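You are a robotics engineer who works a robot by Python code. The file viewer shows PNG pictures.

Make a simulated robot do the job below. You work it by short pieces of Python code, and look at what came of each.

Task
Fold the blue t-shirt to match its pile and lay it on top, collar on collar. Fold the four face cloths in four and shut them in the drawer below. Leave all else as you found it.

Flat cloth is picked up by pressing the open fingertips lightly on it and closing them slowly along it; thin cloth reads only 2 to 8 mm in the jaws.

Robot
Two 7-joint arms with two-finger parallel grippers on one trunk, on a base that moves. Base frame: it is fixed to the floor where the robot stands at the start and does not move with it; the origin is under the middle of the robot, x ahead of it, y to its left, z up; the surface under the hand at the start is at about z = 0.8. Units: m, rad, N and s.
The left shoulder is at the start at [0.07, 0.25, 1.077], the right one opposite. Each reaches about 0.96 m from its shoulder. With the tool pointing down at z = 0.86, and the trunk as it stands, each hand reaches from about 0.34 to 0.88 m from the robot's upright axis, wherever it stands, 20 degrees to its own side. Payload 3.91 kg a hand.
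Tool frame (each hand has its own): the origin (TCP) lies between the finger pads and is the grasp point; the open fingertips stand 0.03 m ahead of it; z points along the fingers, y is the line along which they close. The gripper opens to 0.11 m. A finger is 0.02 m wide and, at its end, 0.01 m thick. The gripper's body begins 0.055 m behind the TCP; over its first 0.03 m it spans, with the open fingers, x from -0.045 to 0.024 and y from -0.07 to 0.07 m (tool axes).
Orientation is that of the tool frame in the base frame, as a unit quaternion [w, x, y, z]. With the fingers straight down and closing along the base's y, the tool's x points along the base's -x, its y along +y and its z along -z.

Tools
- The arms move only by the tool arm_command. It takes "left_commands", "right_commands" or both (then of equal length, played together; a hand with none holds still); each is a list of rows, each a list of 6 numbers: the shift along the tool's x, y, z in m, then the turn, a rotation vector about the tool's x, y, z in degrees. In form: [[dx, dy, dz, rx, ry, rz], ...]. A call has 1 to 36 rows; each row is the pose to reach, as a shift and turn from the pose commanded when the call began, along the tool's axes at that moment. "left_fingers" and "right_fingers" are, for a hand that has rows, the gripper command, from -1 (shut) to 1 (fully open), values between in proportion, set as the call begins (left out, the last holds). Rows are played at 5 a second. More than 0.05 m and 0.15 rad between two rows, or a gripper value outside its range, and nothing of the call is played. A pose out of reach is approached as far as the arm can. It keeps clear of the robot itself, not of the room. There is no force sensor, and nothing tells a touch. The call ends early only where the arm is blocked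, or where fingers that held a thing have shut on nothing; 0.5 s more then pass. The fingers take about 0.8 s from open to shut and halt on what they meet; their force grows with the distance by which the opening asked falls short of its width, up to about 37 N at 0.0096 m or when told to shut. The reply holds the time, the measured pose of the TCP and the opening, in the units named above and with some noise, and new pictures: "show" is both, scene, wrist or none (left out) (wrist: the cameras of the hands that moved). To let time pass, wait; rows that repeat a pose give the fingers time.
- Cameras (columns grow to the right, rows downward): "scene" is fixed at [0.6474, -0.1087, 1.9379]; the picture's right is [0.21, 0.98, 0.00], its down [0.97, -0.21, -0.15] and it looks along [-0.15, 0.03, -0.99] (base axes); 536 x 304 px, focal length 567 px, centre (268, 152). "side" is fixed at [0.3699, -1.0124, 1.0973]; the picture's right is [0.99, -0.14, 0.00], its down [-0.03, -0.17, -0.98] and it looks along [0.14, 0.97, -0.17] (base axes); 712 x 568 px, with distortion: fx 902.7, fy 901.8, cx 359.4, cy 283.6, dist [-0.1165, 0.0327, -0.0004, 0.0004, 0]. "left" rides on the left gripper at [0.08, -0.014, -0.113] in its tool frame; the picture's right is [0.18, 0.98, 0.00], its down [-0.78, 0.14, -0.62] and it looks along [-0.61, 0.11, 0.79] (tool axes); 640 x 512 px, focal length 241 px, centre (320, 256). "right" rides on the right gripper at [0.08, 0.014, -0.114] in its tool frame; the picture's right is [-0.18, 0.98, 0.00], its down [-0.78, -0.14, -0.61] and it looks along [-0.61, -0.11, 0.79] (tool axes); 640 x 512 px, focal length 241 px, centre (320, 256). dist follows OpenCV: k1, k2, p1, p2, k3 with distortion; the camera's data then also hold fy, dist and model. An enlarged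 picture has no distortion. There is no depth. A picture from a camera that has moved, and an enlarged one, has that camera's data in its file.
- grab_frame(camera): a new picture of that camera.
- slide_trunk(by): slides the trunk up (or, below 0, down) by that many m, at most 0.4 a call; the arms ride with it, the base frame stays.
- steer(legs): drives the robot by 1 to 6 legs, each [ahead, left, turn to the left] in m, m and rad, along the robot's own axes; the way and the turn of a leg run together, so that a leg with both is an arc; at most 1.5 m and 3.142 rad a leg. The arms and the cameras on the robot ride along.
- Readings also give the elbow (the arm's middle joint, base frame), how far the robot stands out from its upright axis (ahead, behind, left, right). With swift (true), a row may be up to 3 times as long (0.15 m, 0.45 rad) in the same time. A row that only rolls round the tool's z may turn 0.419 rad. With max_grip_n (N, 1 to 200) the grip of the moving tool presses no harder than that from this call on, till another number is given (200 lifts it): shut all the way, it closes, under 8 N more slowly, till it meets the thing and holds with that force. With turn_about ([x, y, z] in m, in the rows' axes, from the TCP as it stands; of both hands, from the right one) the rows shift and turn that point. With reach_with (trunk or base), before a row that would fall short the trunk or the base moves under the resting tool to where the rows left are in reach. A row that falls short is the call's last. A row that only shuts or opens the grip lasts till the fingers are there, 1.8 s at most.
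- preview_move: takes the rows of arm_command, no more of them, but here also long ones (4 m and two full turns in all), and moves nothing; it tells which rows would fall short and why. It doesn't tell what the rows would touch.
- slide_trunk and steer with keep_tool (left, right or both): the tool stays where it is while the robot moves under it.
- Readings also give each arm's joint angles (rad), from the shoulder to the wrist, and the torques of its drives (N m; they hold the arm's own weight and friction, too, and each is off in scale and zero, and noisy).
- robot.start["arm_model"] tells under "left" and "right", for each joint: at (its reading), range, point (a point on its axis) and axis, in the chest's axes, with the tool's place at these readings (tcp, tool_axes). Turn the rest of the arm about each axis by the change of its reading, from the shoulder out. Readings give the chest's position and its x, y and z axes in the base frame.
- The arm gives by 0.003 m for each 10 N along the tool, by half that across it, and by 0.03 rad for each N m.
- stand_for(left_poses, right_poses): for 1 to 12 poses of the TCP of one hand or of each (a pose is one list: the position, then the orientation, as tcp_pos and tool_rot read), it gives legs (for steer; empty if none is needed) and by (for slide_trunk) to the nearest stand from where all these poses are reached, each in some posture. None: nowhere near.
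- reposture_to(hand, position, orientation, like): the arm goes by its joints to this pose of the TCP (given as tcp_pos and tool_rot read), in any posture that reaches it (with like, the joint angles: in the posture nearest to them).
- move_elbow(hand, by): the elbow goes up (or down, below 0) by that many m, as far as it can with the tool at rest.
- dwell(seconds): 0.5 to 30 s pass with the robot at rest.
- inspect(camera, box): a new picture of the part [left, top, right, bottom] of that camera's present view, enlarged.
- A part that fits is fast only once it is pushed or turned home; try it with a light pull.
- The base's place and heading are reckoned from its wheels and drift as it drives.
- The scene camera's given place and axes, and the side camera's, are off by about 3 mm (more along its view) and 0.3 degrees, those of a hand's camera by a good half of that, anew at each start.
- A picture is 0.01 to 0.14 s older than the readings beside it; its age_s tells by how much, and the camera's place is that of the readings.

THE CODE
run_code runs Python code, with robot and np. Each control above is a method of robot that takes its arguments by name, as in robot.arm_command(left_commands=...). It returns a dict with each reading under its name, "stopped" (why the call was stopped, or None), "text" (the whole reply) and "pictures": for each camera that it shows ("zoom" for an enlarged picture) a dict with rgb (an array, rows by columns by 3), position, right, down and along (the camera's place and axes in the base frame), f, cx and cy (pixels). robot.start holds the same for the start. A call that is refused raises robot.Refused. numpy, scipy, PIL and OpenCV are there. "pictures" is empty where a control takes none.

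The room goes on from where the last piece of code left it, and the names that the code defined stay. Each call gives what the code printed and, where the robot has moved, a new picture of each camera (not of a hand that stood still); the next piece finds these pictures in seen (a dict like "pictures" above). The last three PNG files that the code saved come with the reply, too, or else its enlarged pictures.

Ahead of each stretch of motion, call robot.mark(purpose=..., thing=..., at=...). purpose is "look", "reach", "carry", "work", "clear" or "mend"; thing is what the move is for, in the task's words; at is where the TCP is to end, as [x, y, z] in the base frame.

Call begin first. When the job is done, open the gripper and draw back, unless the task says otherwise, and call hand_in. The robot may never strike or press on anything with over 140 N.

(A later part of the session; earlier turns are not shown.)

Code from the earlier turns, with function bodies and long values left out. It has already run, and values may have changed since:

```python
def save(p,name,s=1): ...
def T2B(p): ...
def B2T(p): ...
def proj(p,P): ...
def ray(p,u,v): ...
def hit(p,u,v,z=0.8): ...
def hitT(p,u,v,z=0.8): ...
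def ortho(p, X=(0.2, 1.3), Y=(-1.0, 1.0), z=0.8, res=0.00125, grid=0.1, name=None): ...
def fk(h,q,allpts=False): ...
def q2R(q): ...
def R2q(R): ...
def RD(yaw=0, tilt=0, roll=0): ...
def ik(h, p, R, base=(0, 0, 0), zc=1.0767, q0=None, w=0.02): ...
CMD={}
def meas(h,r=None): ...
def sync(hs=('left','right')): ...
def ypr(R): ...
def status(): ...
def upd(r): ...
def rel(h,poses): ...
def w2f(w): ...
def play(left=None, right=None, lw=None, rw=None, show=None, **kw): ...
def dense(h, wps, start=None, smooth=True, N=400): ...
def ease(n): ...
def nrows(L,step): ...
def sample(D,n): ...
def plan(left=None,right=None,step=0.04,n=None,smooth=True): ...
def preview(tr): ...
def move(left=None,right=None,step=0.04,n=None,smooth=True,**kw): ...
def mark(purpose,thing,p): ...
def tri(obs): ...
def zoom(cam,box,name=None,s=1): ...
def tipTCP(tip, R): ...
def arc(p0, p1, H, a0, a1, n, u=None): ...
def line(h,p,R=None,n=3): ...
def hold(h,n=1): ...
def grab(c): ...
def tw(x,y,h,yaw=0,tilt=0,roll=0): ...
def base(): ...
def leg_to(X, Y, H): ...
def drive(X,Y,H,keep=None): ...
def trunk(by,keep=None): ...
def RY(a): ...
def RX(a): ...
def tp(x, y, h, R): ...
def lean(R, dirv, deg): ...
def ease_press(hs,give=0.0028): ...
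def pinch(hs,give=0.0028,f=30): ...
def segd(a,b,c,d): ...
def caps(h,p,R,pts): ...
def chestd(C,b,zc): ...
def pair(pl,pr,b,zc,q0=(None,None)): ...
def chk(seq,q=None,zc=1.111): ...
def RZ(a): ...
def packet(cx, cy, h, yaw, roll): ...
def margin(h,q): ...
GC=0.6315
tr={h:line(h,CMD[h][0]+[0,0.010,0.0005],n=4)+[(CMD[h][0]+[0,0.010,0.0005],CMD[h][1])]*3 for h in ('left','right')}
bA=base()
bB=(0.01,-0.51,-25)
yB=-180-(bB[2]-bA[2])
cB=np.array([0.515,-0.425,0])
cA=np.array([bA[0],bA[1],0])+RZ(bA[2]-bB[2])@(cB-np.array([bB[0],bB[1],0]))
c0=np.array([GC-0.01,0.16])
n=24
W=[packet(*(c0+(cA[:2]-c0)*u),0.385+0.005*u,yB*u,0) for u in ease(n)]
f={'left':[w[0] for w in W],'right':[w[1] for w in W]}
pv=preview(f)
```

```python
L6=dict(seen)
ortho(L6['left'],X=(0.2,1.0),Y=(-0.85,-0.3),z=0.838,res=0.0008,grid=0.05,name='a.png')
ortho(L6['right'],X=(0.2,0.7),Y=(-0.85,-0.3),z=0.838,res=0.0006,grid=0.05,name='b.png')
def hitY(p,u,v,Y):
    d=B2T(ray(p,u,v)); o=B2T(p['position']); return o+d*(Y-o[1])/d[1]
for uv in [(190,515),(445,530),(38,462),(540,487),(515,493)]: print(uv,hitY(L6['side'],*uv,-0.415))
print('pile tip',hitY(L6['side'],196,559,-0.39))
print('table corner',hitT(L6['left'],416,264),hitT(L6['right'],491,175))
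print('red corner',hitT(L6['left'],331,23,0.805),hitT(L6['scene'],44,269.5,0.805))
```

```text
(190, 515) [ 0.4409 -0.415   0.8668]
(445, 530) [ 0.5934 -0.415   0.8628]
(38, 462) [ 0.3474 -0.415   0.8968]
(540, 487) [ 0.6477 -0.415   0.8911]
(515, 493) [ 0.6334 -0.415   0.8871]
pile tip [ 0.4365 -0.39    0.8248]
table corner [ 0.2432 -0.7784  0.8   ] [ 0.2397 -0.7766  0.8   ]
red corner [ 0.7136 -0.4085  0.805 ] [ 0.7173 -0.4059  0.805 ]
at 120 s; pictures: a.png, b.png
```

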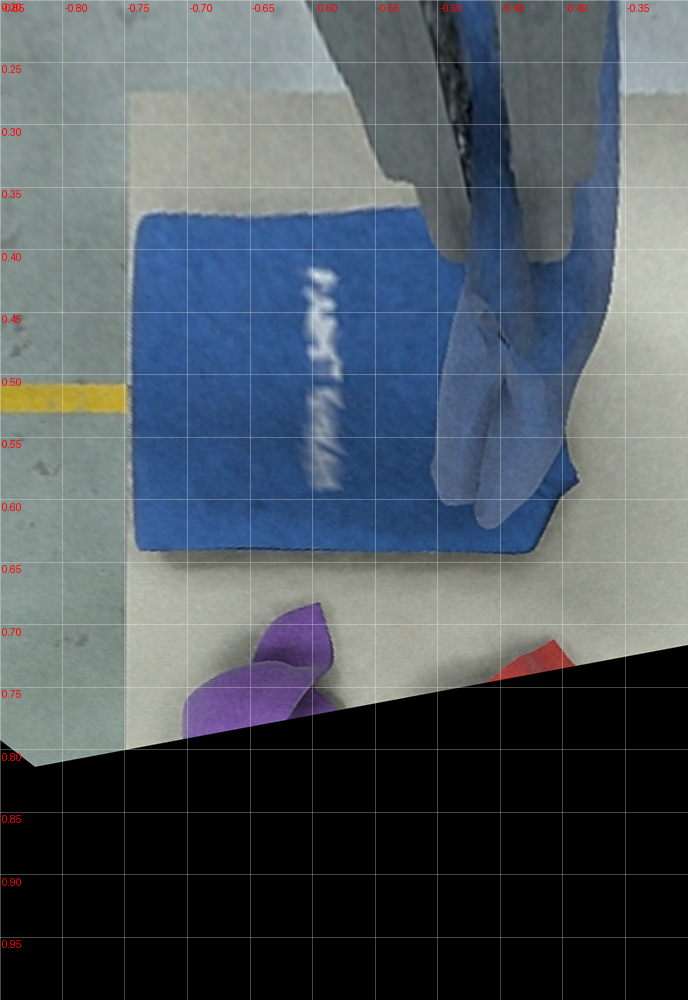

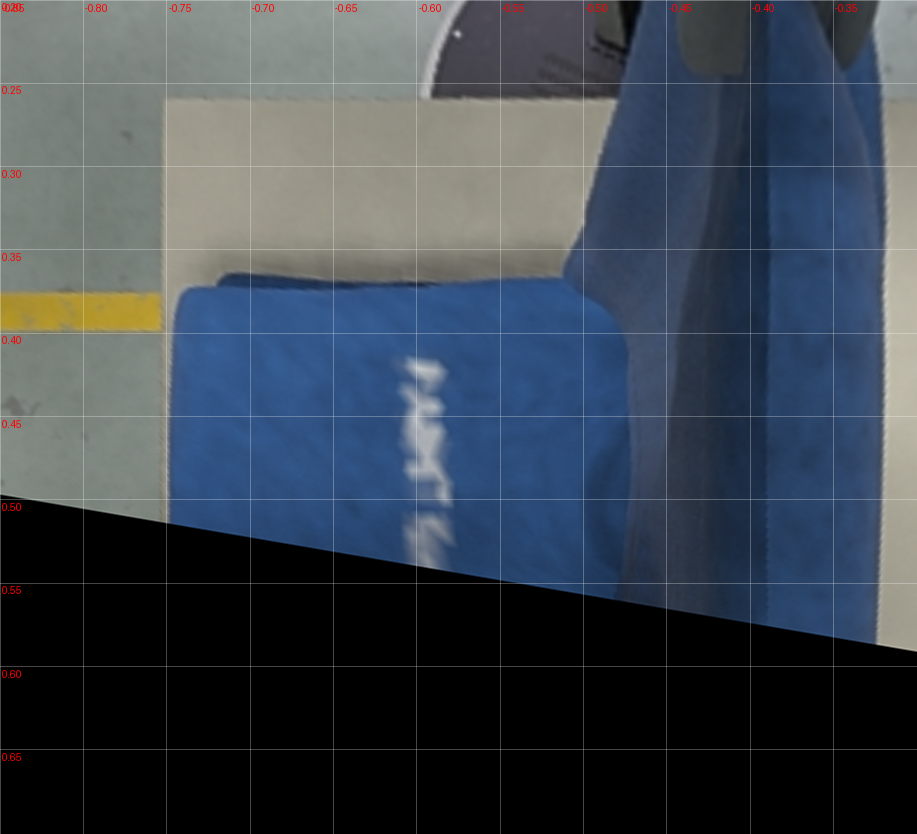

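```python
PX=0.505
W=[packet(0.510,-0.378,0.35,-180,2),packet(0.507,-0.425,0.328,-180,-5),packet(PX,-0.535,0.26,-180,-18),packet(PX,-0.628,0.165,-180,-33),packet(PX,-0.677,0.09,-180,-44)]
f=plan(left=[w[0] for w in W],right=[w[1] for w in W],step=0.024)
pv=preview(f)
if 'every row' in pv['text']:
    r=play(**f,show='both'); status()
    ortho(r['pictures']['scene'],X=(0.3,0.75),Y=(-0.55,-0.2),z=0.845,res=0.0005,grid=0.02,name='a.png')
```

```text
preview 23 rows: every row is in reach
left T [ 0.6072 -0.6973  0.9121] ypr [-176.5    3.4  -44. ] dp [1.1 0.4 0.6] dr [-0.1 -0.2  0. ] w 0.0072 q [ 1.46 -0.04 -2.06  0.88  1.71 -1.89 -1.77]
right T [ 0.4075 -0.6961  0.9118] ypr [179.9  -0.  -43.9] dp [1.  1.8 0.2] dr [-0.1 -0.  -0.1] w 0.0078 q [ 1.16  0.63 -1.63  1.88 -1.36  0.87  0.58]
clock 128.8 stopped None
at 129 s; pictures: scene, right, left, side, a.png
```

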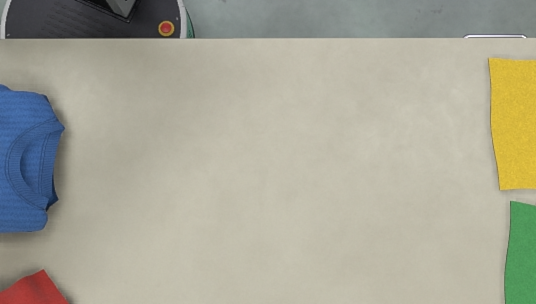

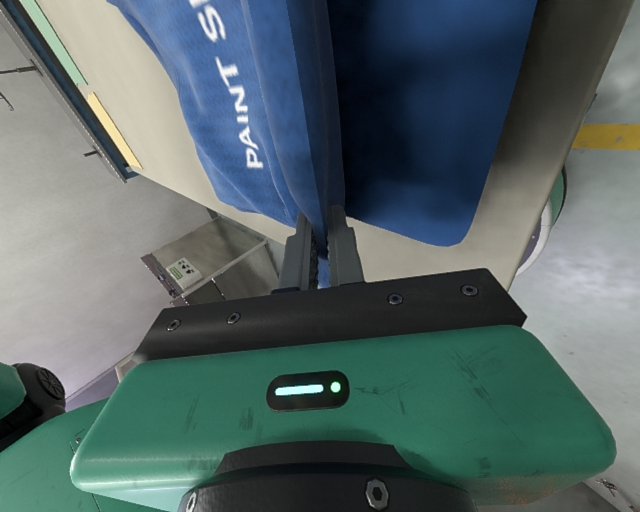

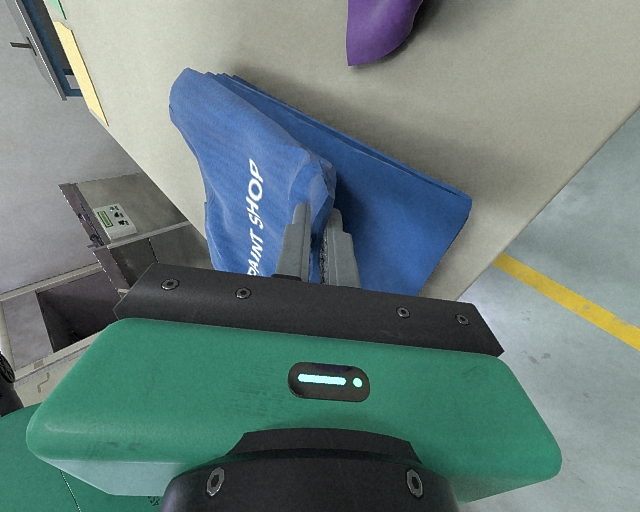

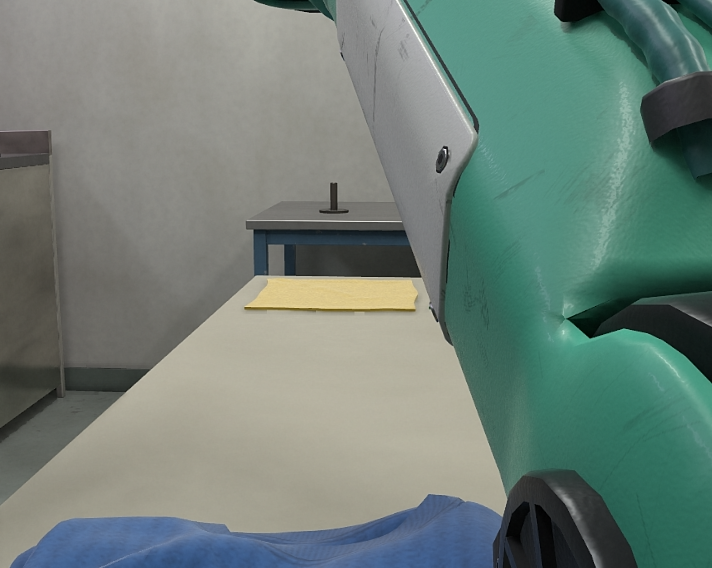

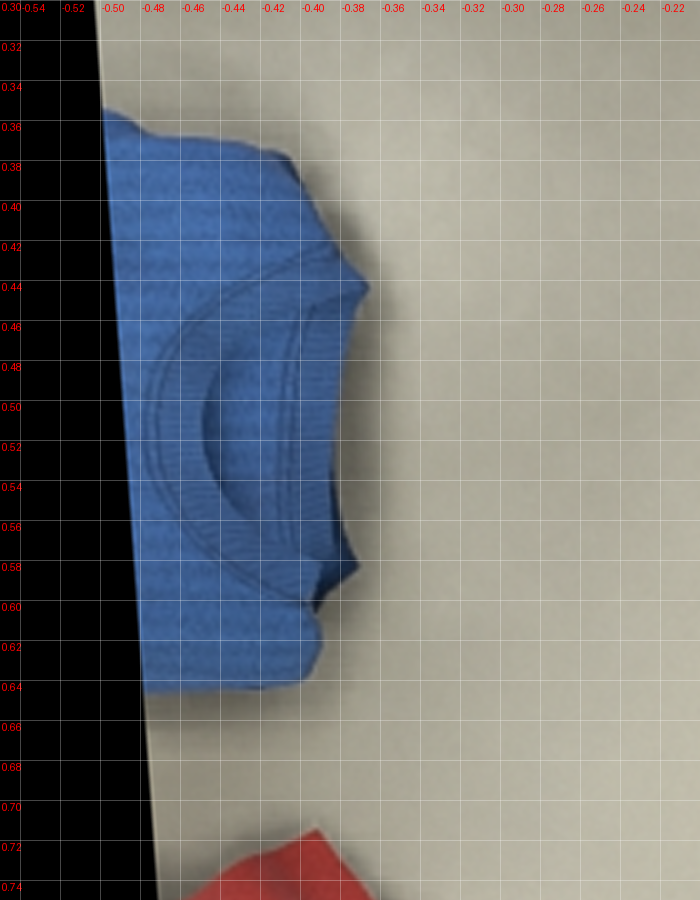

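```python
za=zoom('scene',[0,75,100,240],'a.png',2.5); zb=zoom('left',[150,50,400,290],'b.png',2); zc=zoom('right',[120,0,400,260],'c.png',2)
```

```text
at 129 s; pictures: a.png, b.png, c.png
```

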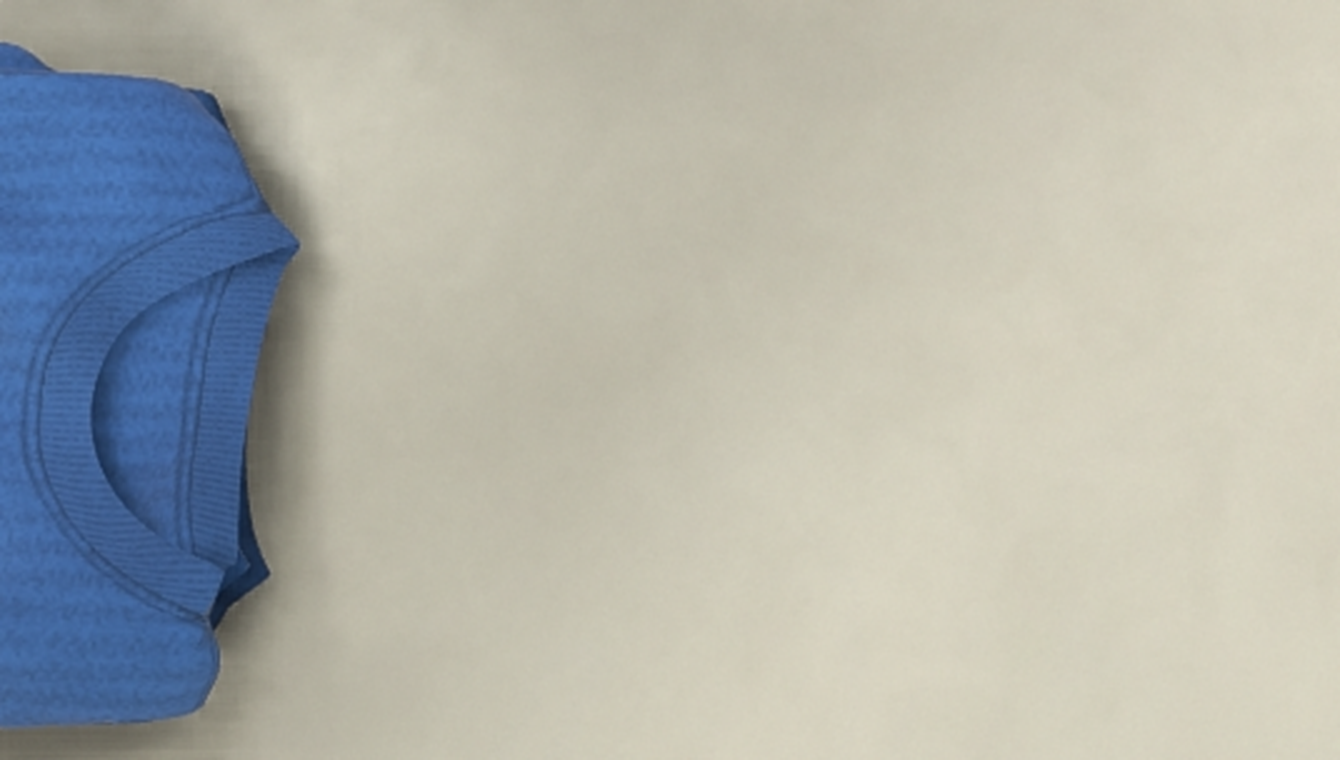

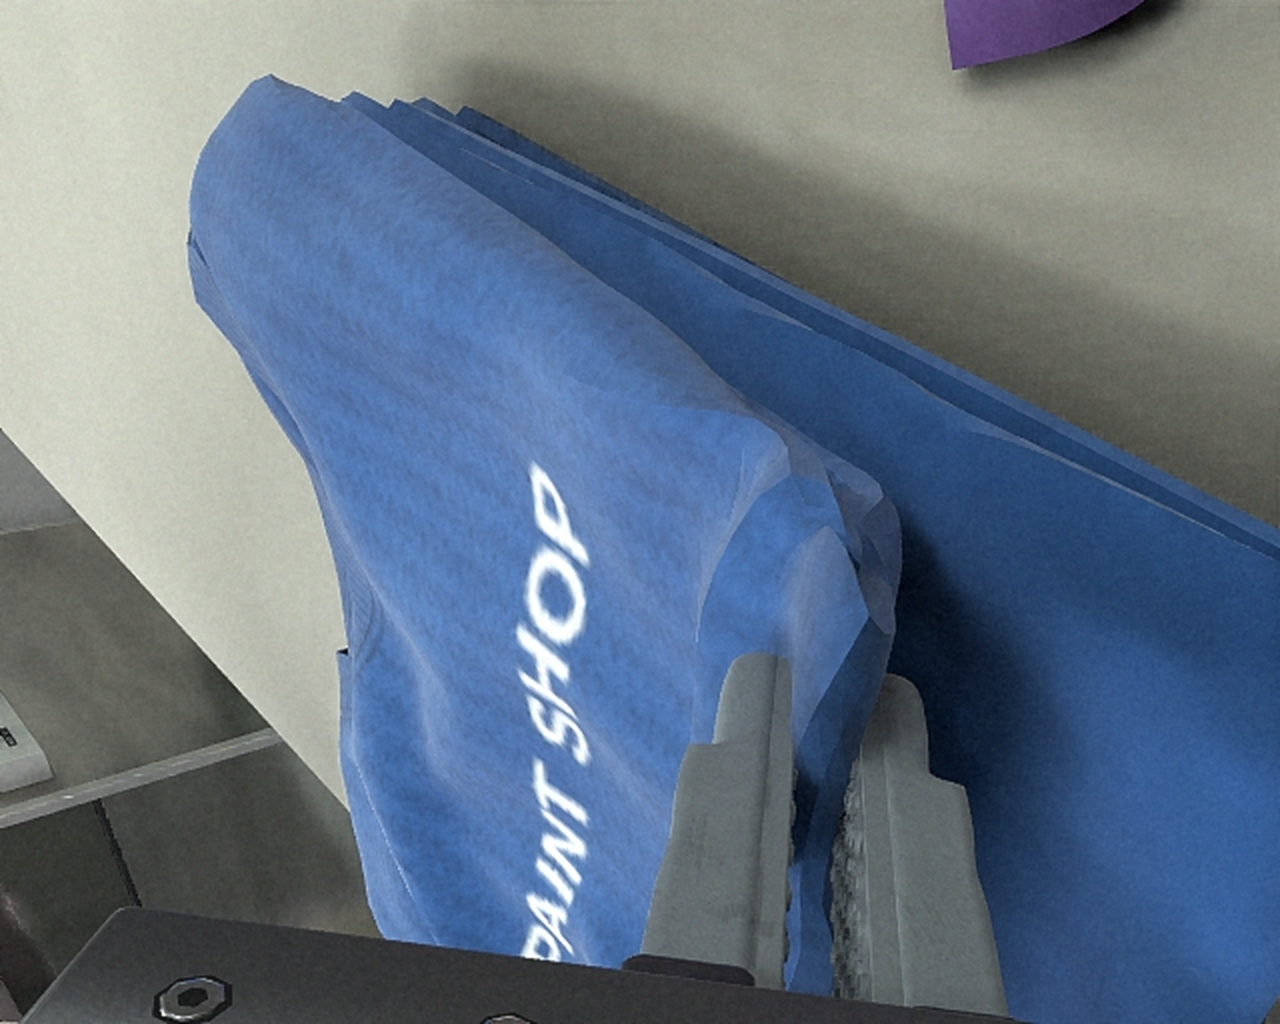

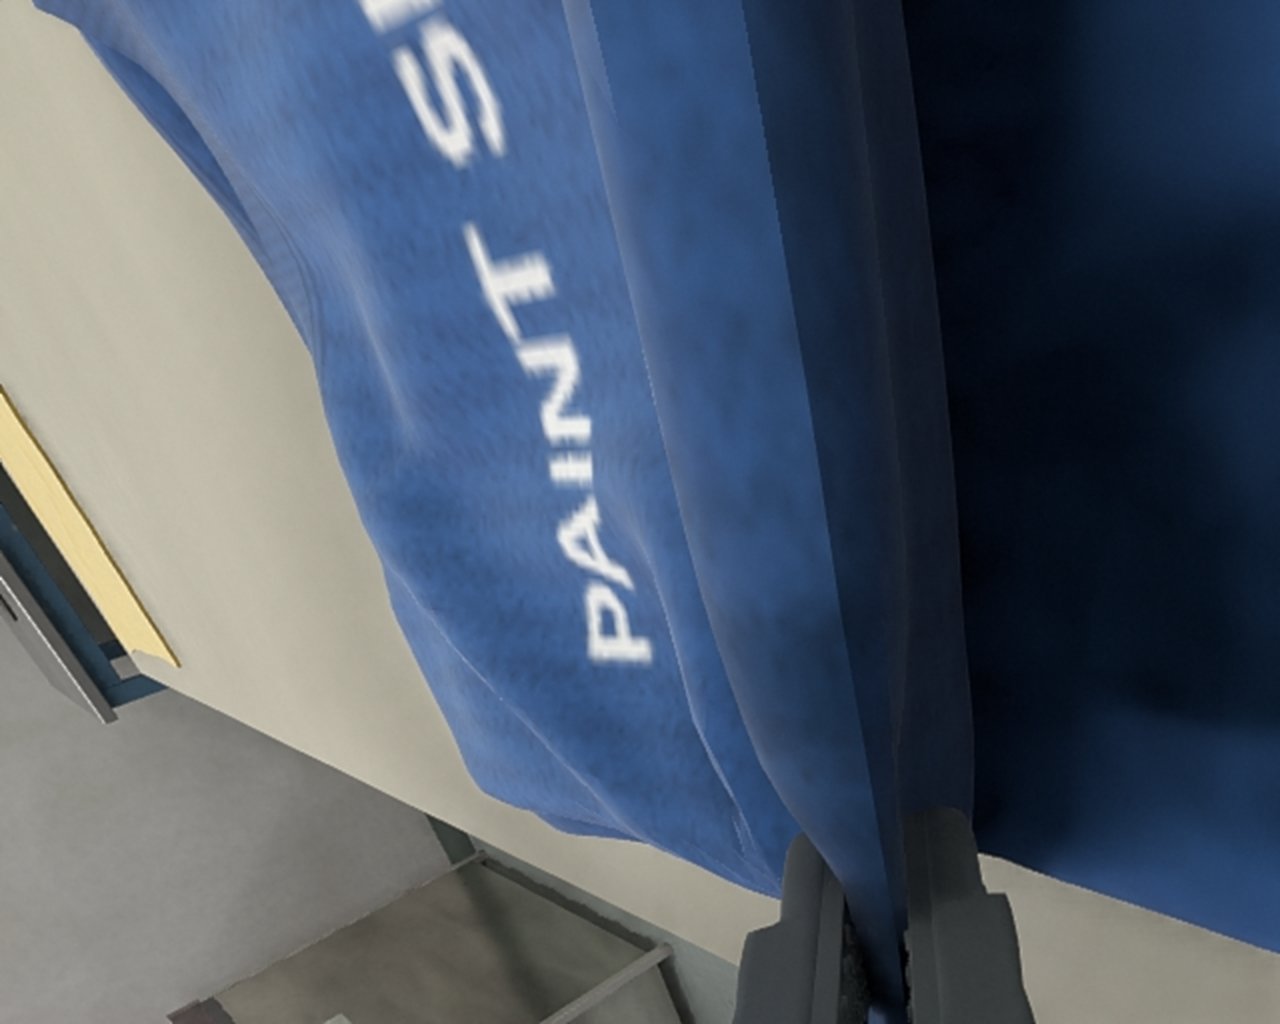

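```python
w=packet(PX+0.002,-0.706,0.080,-180,-46)
f=plan(left=[w[0]],right=[w[1]],n=5)
pv=preview(f)
if 'every row' in pv['text']:
    r=play(**f,show='both'); status()
    za=zoom('scene',[0,75,100,240],'a.png',2.5); zb=zoom('side',[0,440,520,568],'b.png',2)
```

```text
preview 5 rows: every row is in reach
left T [ 0.609 -0.727  0.901] ypr [-176.4    3.1  -45.8] dp [0.9 0.5 0.2] dr [-0.2 -0.4  0. ] w 0.0072 q [ 1.39 -0.18 -2.07  0.64  1.68 -1.93 -1.87]
right T [ 0.4095 -0.7264  0.9011] ypr [179.9  -0.1 -45.8] dp [1.  1.1 0.3] dr [-0.2 -0.1 -0.1] w 0.0078 q [ 1.12  0.68 -1.59  1.83 -1.28  0.89  0.44]
clock 130.4 stopped None
at 131 s; pictures: scene, right, left, side, a.png, b.png
```

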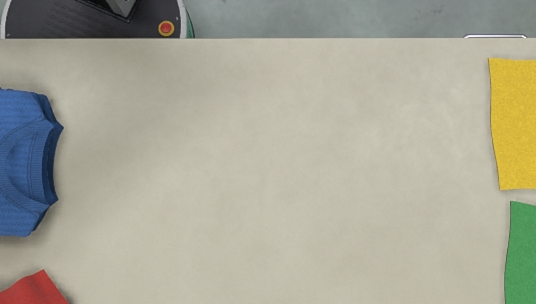

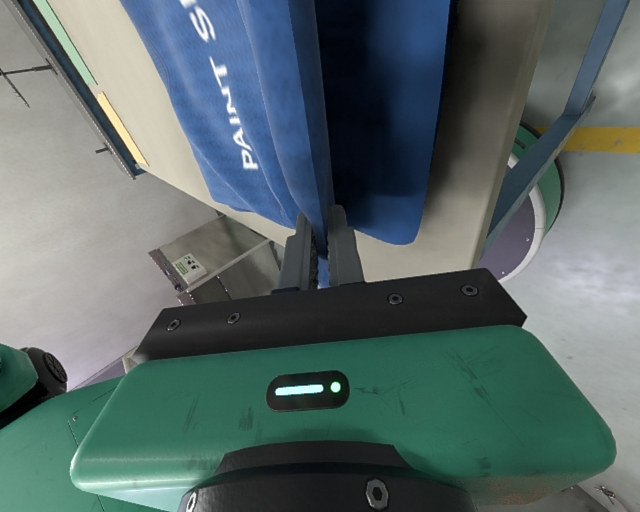

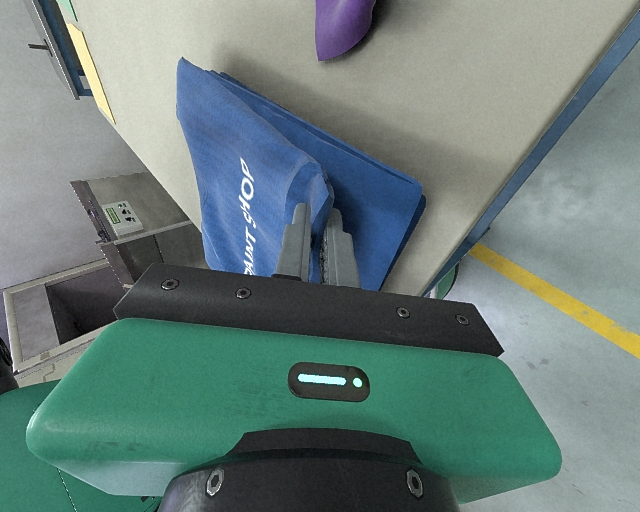

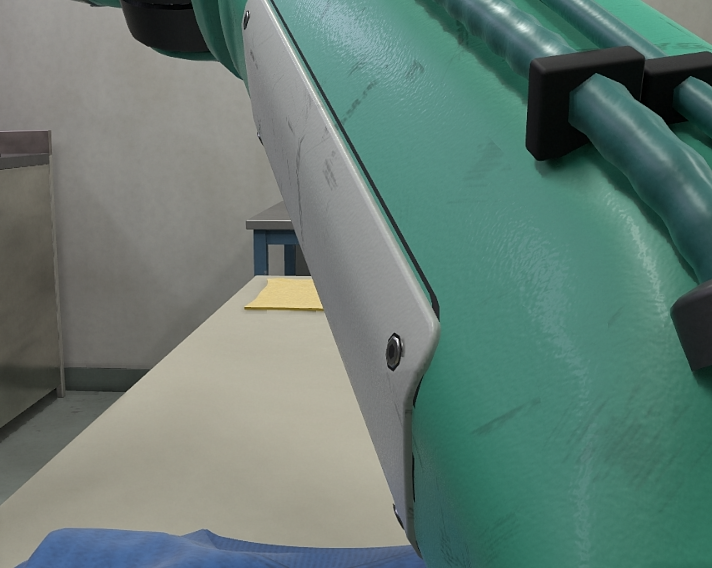

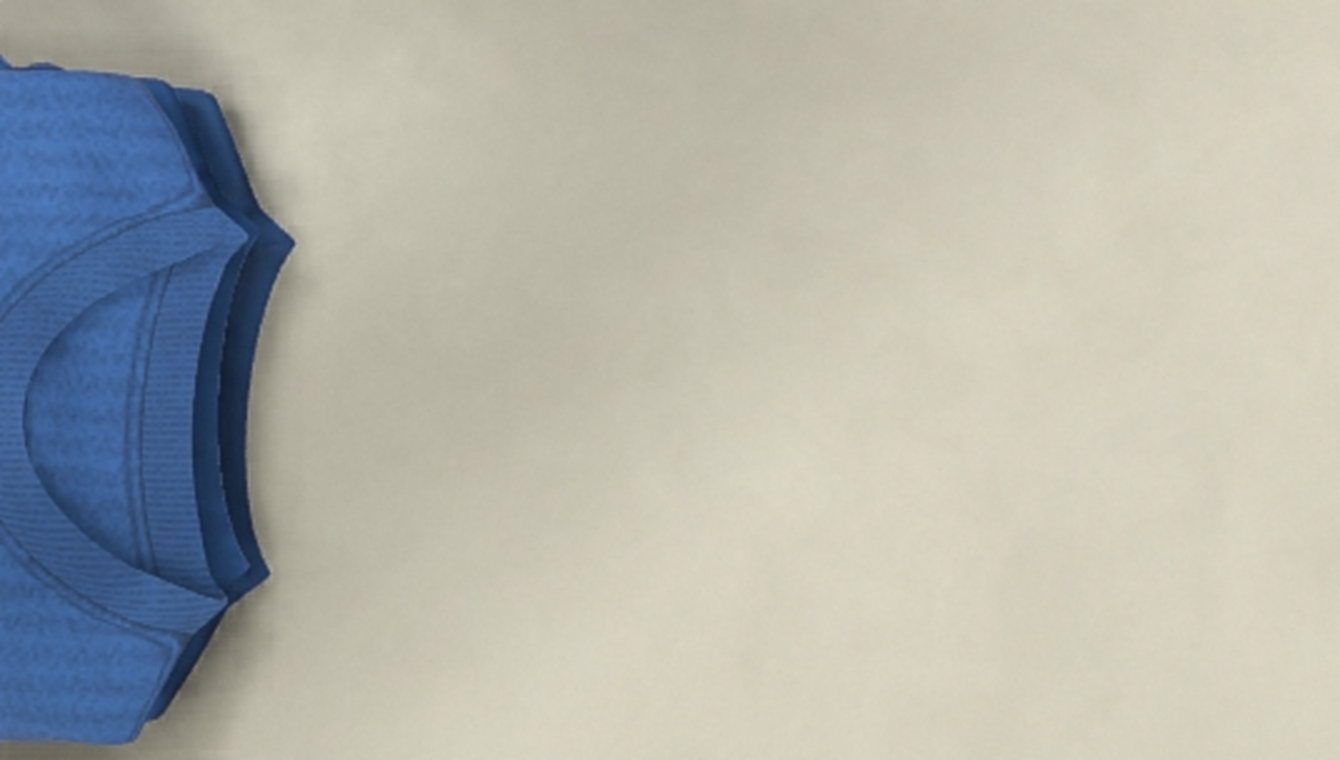

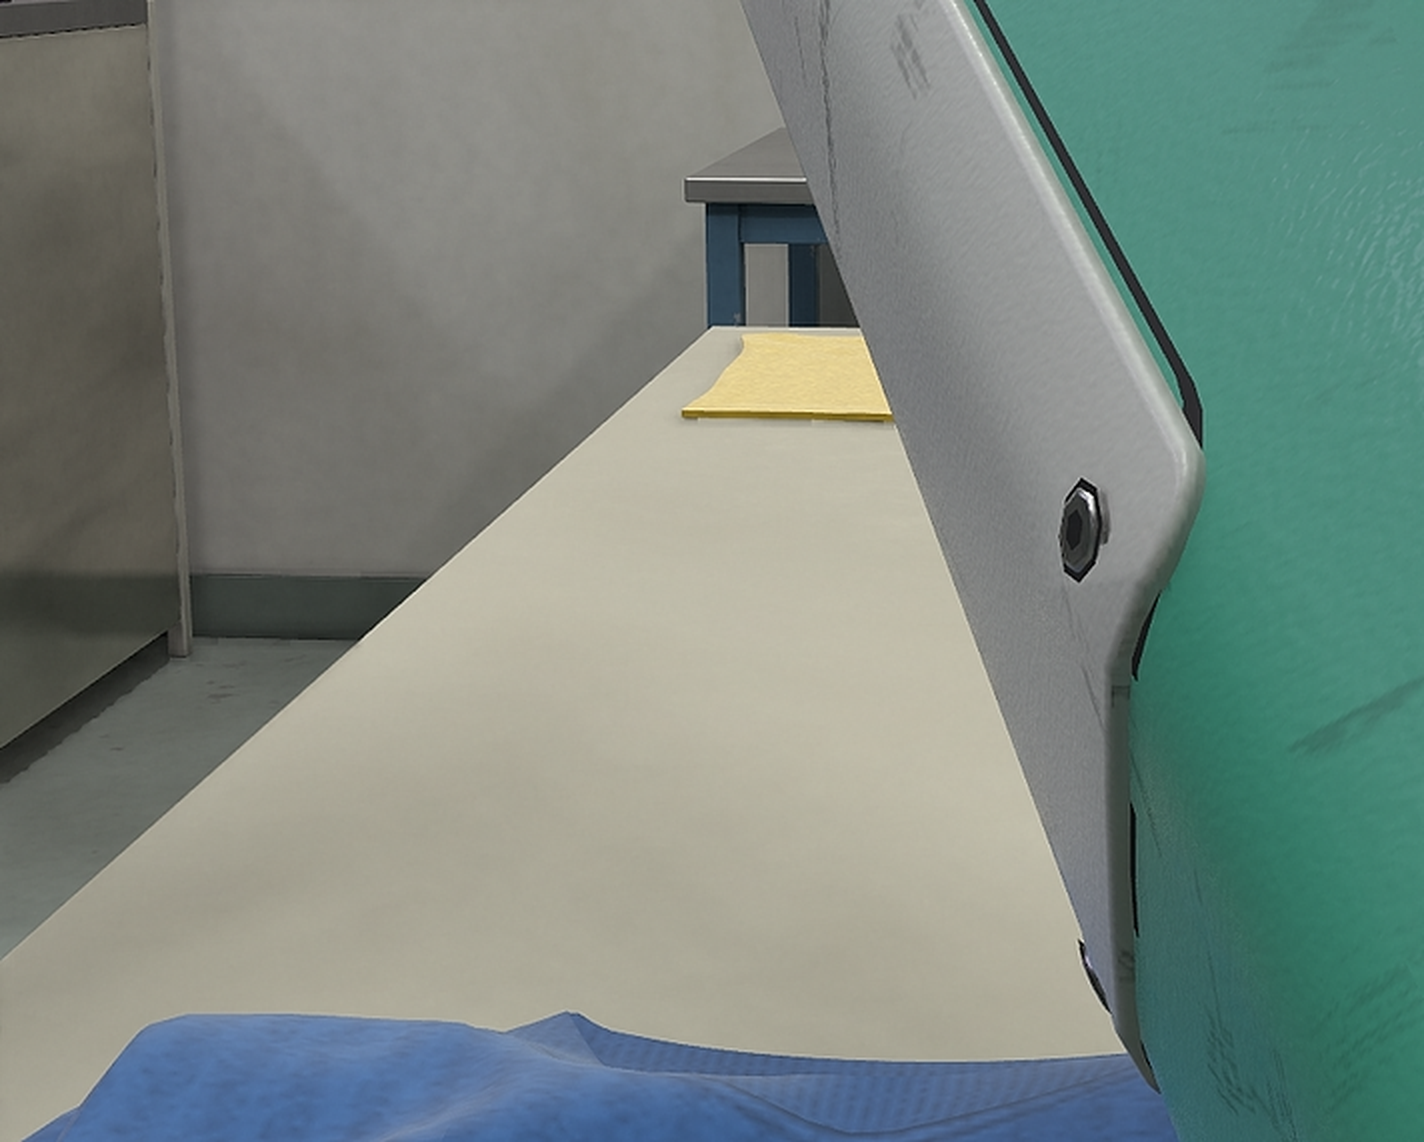

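```python
print('near tip',tri([(za,248/2.5,238/2.5),(zb,572/2,1012/2)]))
w=packet(PX+0.002,-0.707,0.070,-180,-46)
def sh(P,d): return (P[0]+np.array(d),P[1])
W=[packet(PX+0.002,-0.742,0.078,-180,-36),packet(PX+0.002,-0.765,0.10,-180,-20),packet(PX+0.002,-0.755,0.17,-180,-5),packet(PX+0.002,-0.70,0.23,-180,0)]
sv=dict(CMD); CMD['left'],CMD['right']=w
g=plan(left=[sh(W[0][0],(0.005,0,0)),sh(W[1][0],(0.025,0,0)),sh(W[2][0],(0.07,0,0)),sh(W[3][0],(0.10,0,0))],right=[x[1] for x in W],step=0.035); CMD.update(sv)
pv=preview({'left':[w[0]]+g['left'],'right':[w[1]]+g['right']})
if 'every row' in pv['text']:
    play(left=line('left',*w[0],n=2),right=line('right',*w[1],n=2))
    mark('clear','let go of the blue t-shirt on its pile',g['left'][-1][0])
    play(left=hold('left'),right=hold('right'),lw=0.04,rw=0.04)
    r=play(**g,show='both'); status(); L7=r['pictures']
    ortho(L7['left'],X=(0.25,0.95),Y=(-0.85,-0.3),z=0.865,res=0.0007,grid=0.05,name='a.png')
    ortho(L7['right'],X=(0.25,0.7),Y=(-0.85,-0.3),z=0.865,res=0.0007,grid=0.05,name='b.png')
```

```text
near tip (array([ 0.4415, -0.3872,  0.8447]), [0.0012, 0.0012])
preview 13 rows: every row is in reach
left T [ 0.709  -0.6988  1.0604] ypr [180.    4.8  -0. ] dp [0.9 1.2 0.5] dr [ 0.  -0.2 -0. ] w 0.0403 q [ 1.66  0.35 -1.76  1.14  1.79 -1.49 -1.94]
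right T [ 0.4092 -0.6986  1.0601] ypr [180.  -0.   0.] dp [0.7 1.4 0.1] dr [-0.  0. -0.] w 0.0397 q [ 1.67  0.37 -1.7   2.03 -1.53  1.45  1.22]
clock 136.5 stopped None
at 137 s; pictures: scene, right, left, side, a.png, b.png
```

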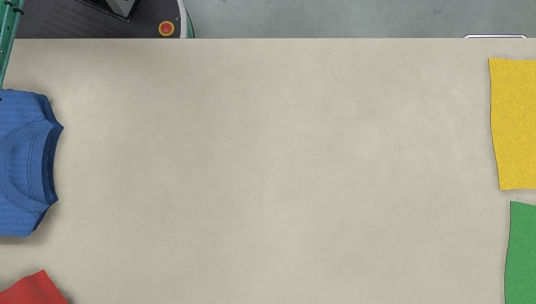

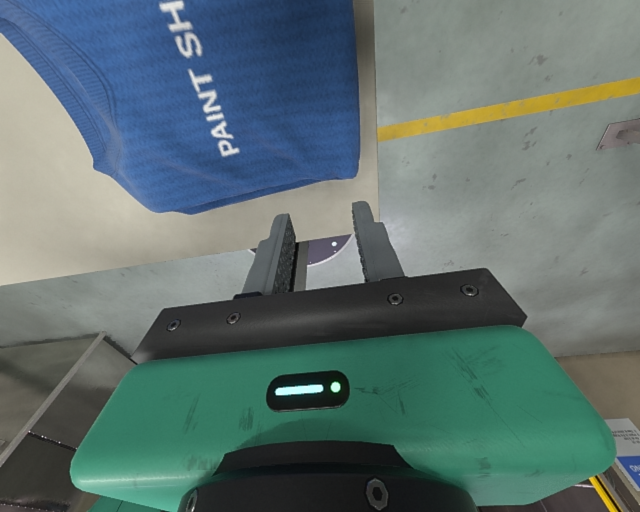

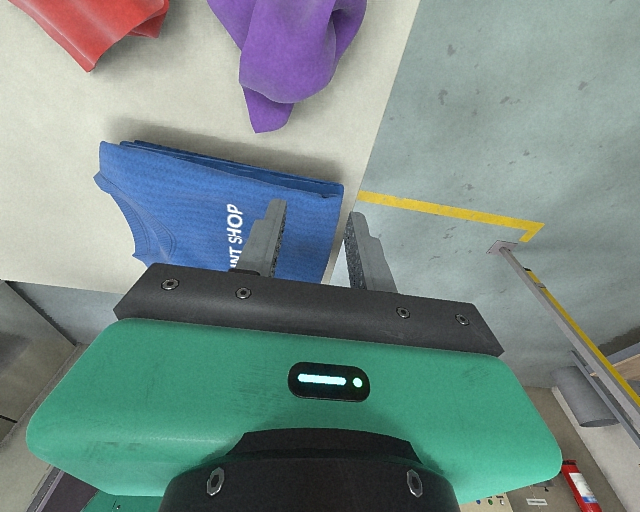

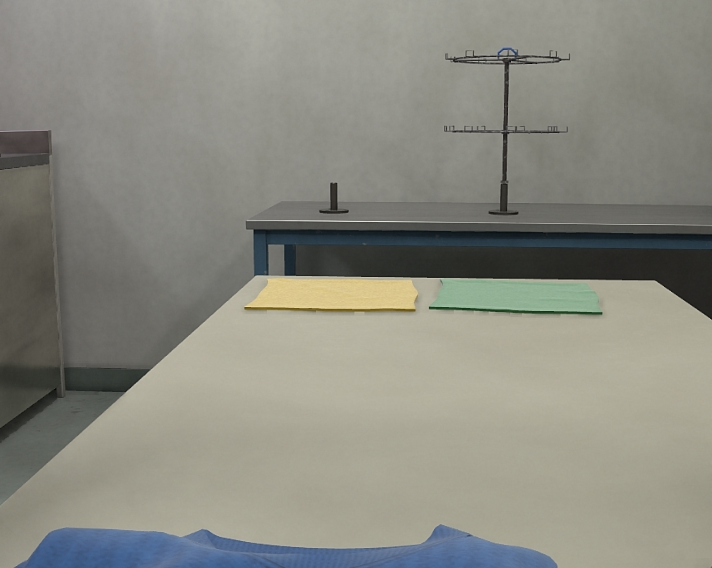

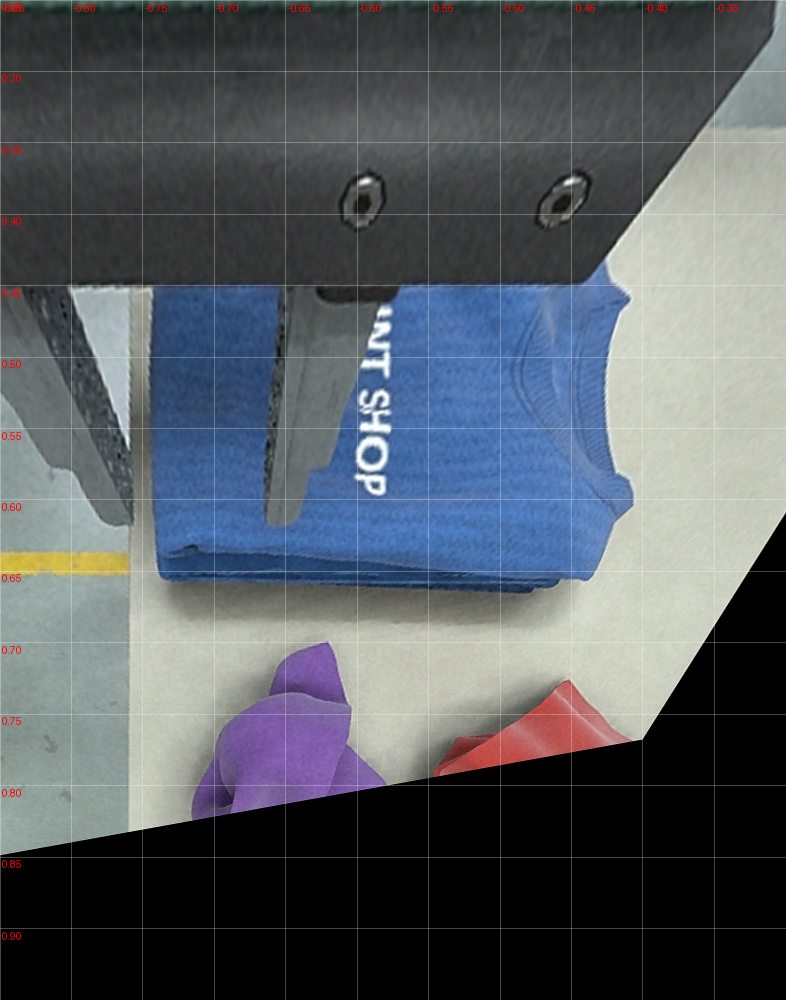

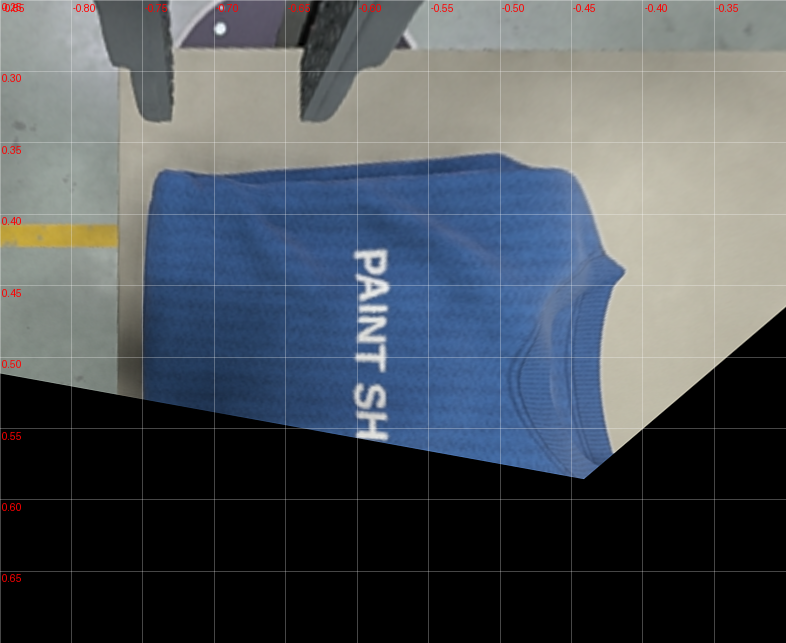

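```python
za=zoom('right',[60,60,380,260],'a.png',2); zb=zoom('left',[80,110,360,280],'b.png',2); zc=zoom('side',[0,470,300,568],'c.png',2)
zs=zoom('scene',[0,75,100,240])
print('P of PAINT',tri([(L7['right'],236,155),(L6['left'],0,0)]) if False else '')
print('far tip',tri([(zs,228/2.5,600/2.5),(seen['side'],441,524)]))
print('near tip',tri([(zs,248/2.5,238/2.5),(seen['side'],205,529),(L7['right'],93,168)]))
```

```text
P of PAINT 
far tip (array([ 0.5931, -0.3843,  0.8521]), [0.0014, 0.0014])
near tip (array([ 0.44  , -0.3884,  0.8433]), [0.0003, 0.0031, 0.0032])
at 137 s; pictures: a.png, b.png, c.png
```

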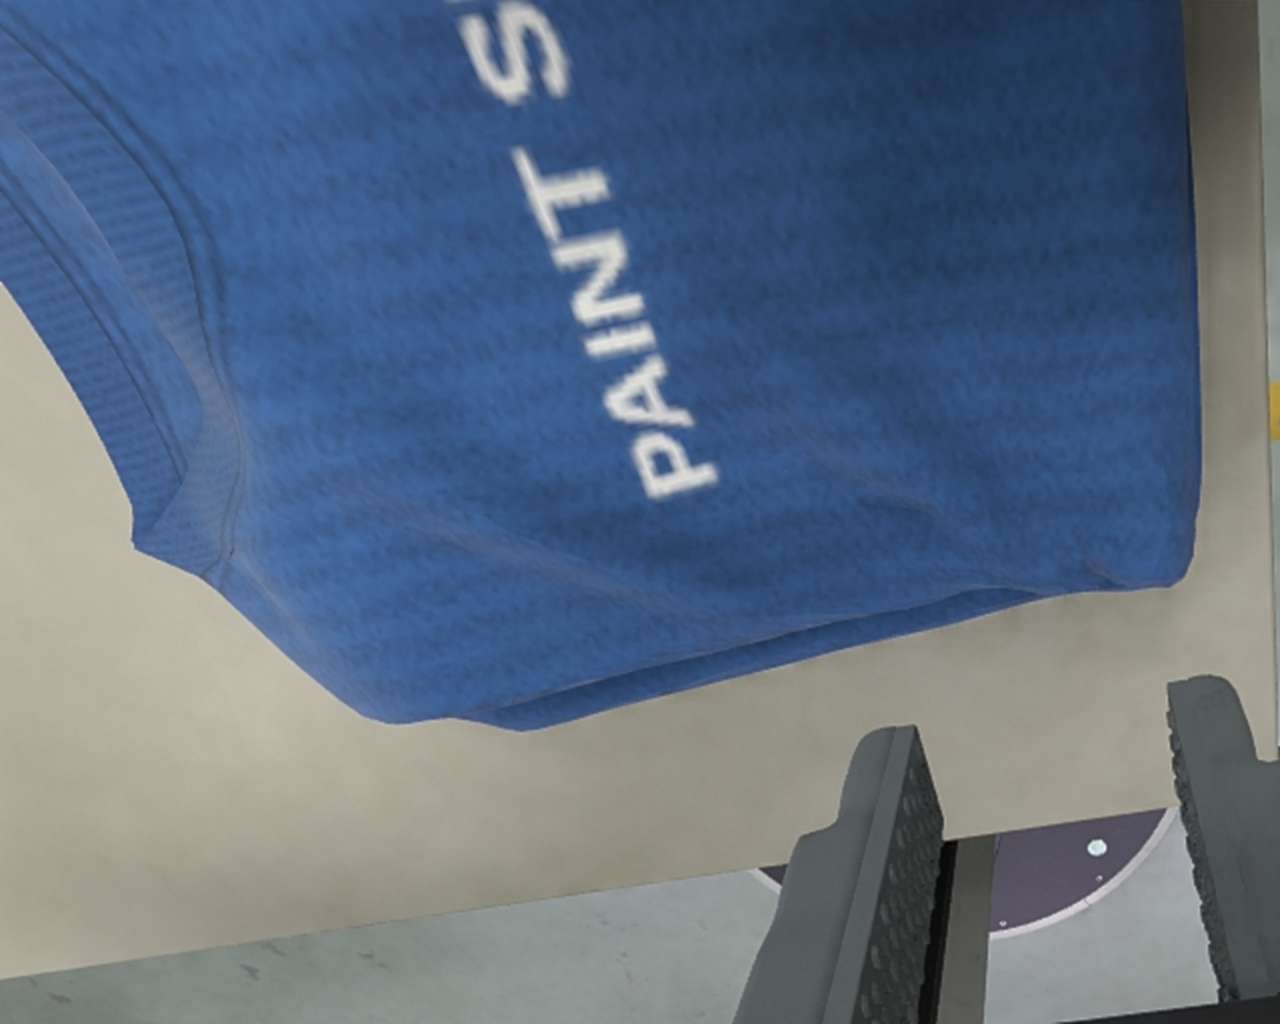

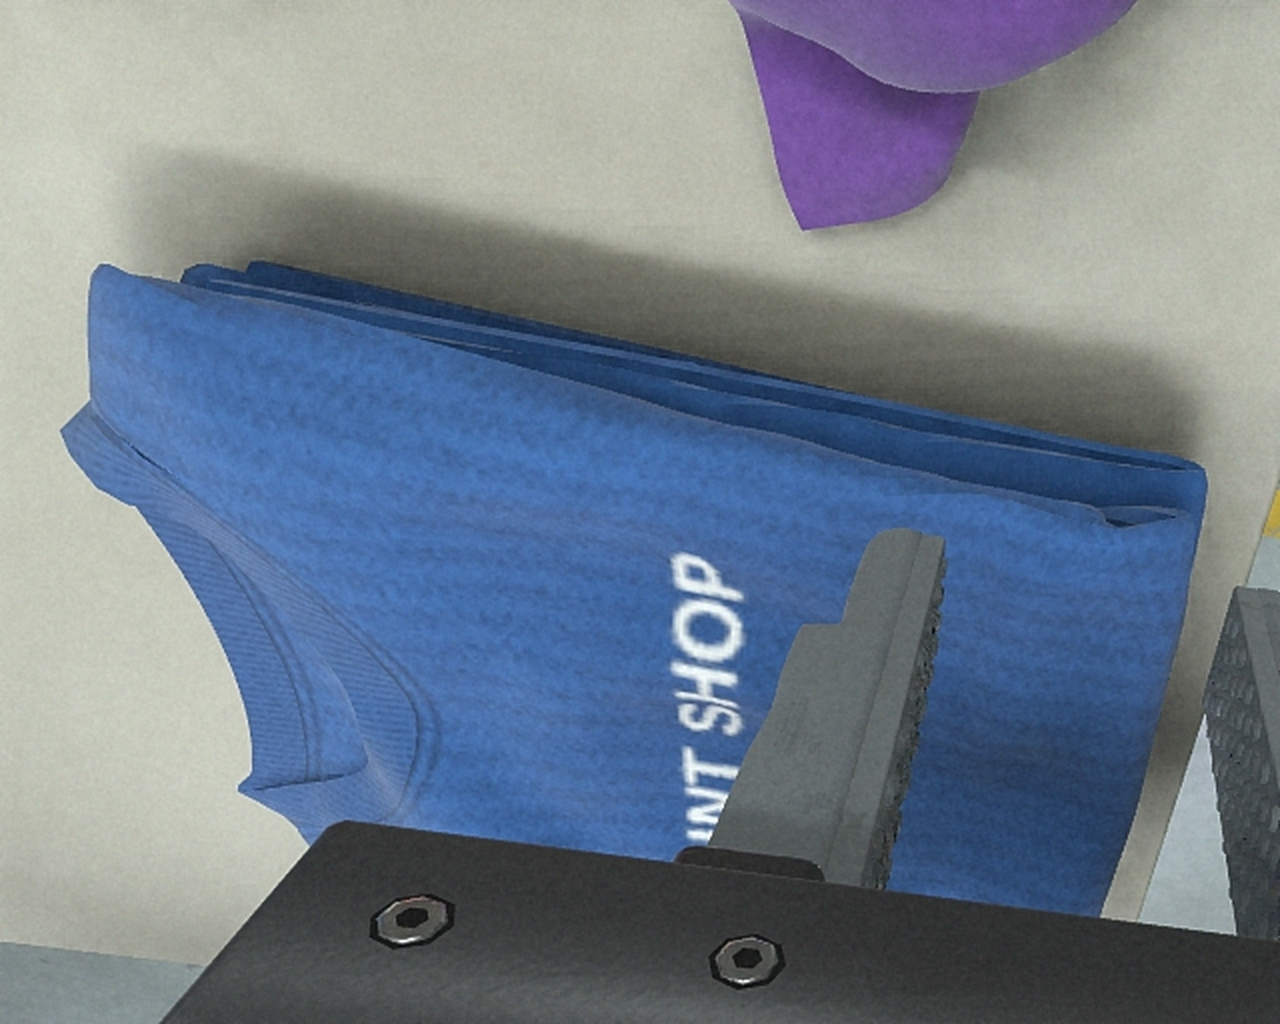

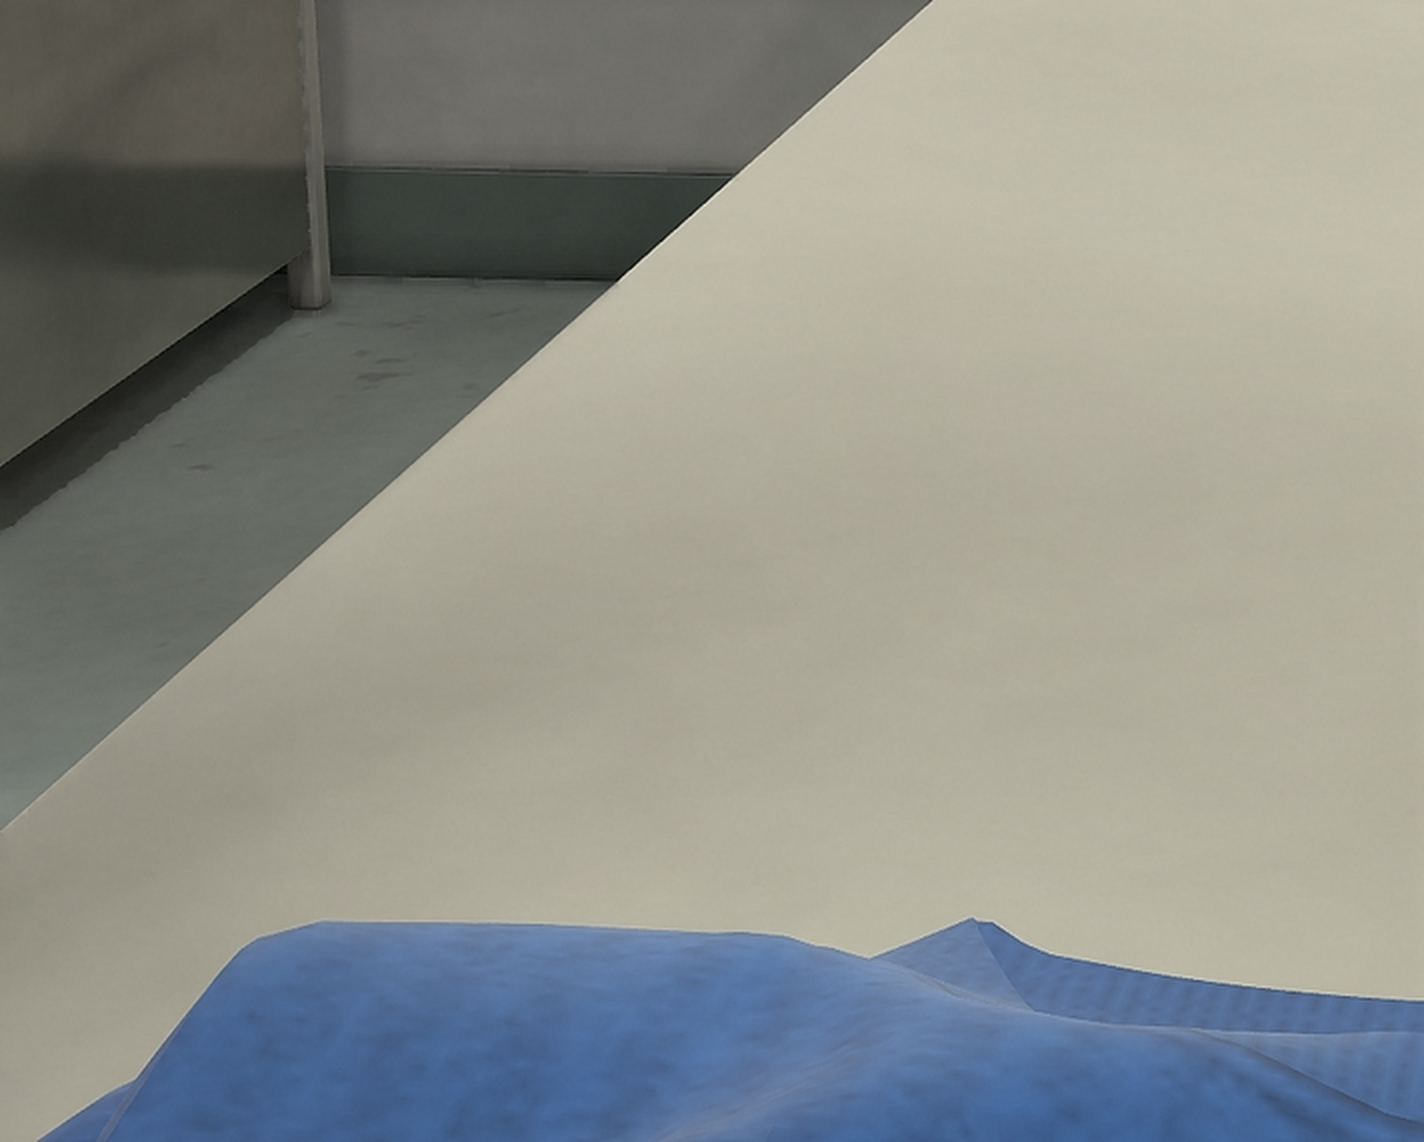

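```python
f=plan(left=[tp(0.79,-0.49,0.25,RD(-90))],step=0.045)
pv=preview(f)
if 'every row' in pv['text']:
    mark('reach','the crumpled face cloths',(0.73,-0.42,0.835))
    r=play(**f,show='both'); status(); L8=r['pictures']
    ortho(L8['left'],X=(0.62,1.02),Y=(-0.8,-0.3),z=0.815,res=0.0004,grid=0.05,name='a.png')
    za=zoom('left',[200,0,440,150],'b.png',2); zb=zoom('left',[200,120,440,280],'c.png',2)
```

```text
preview 13 rows: every row is in reach
left T [ 0.7905 -0.4893  1.0807] ypr [-89.9  -0.    0.2] dp [0.5 0.7 0.7] dr [ 0.  -0.2  0.1] w 0.0403 q [ 1.78  0.74 -1.89  1.31  1.76 -1.44 -0.61]
right T [ 0.4098 -0.6978  1.0594] ypr [180.   -0.    0.1] dp [ 1.3  2.2 -0.6] dr [-0.1 -0.  -0. ] w 0.0397 q [ 1.67  0.37 -1.7   2.03 -1.53  1.45  1.22]
clock 140.1 stopped None
at 140 s; pictures: scene, left, side, a.png, b.png, c.png
```

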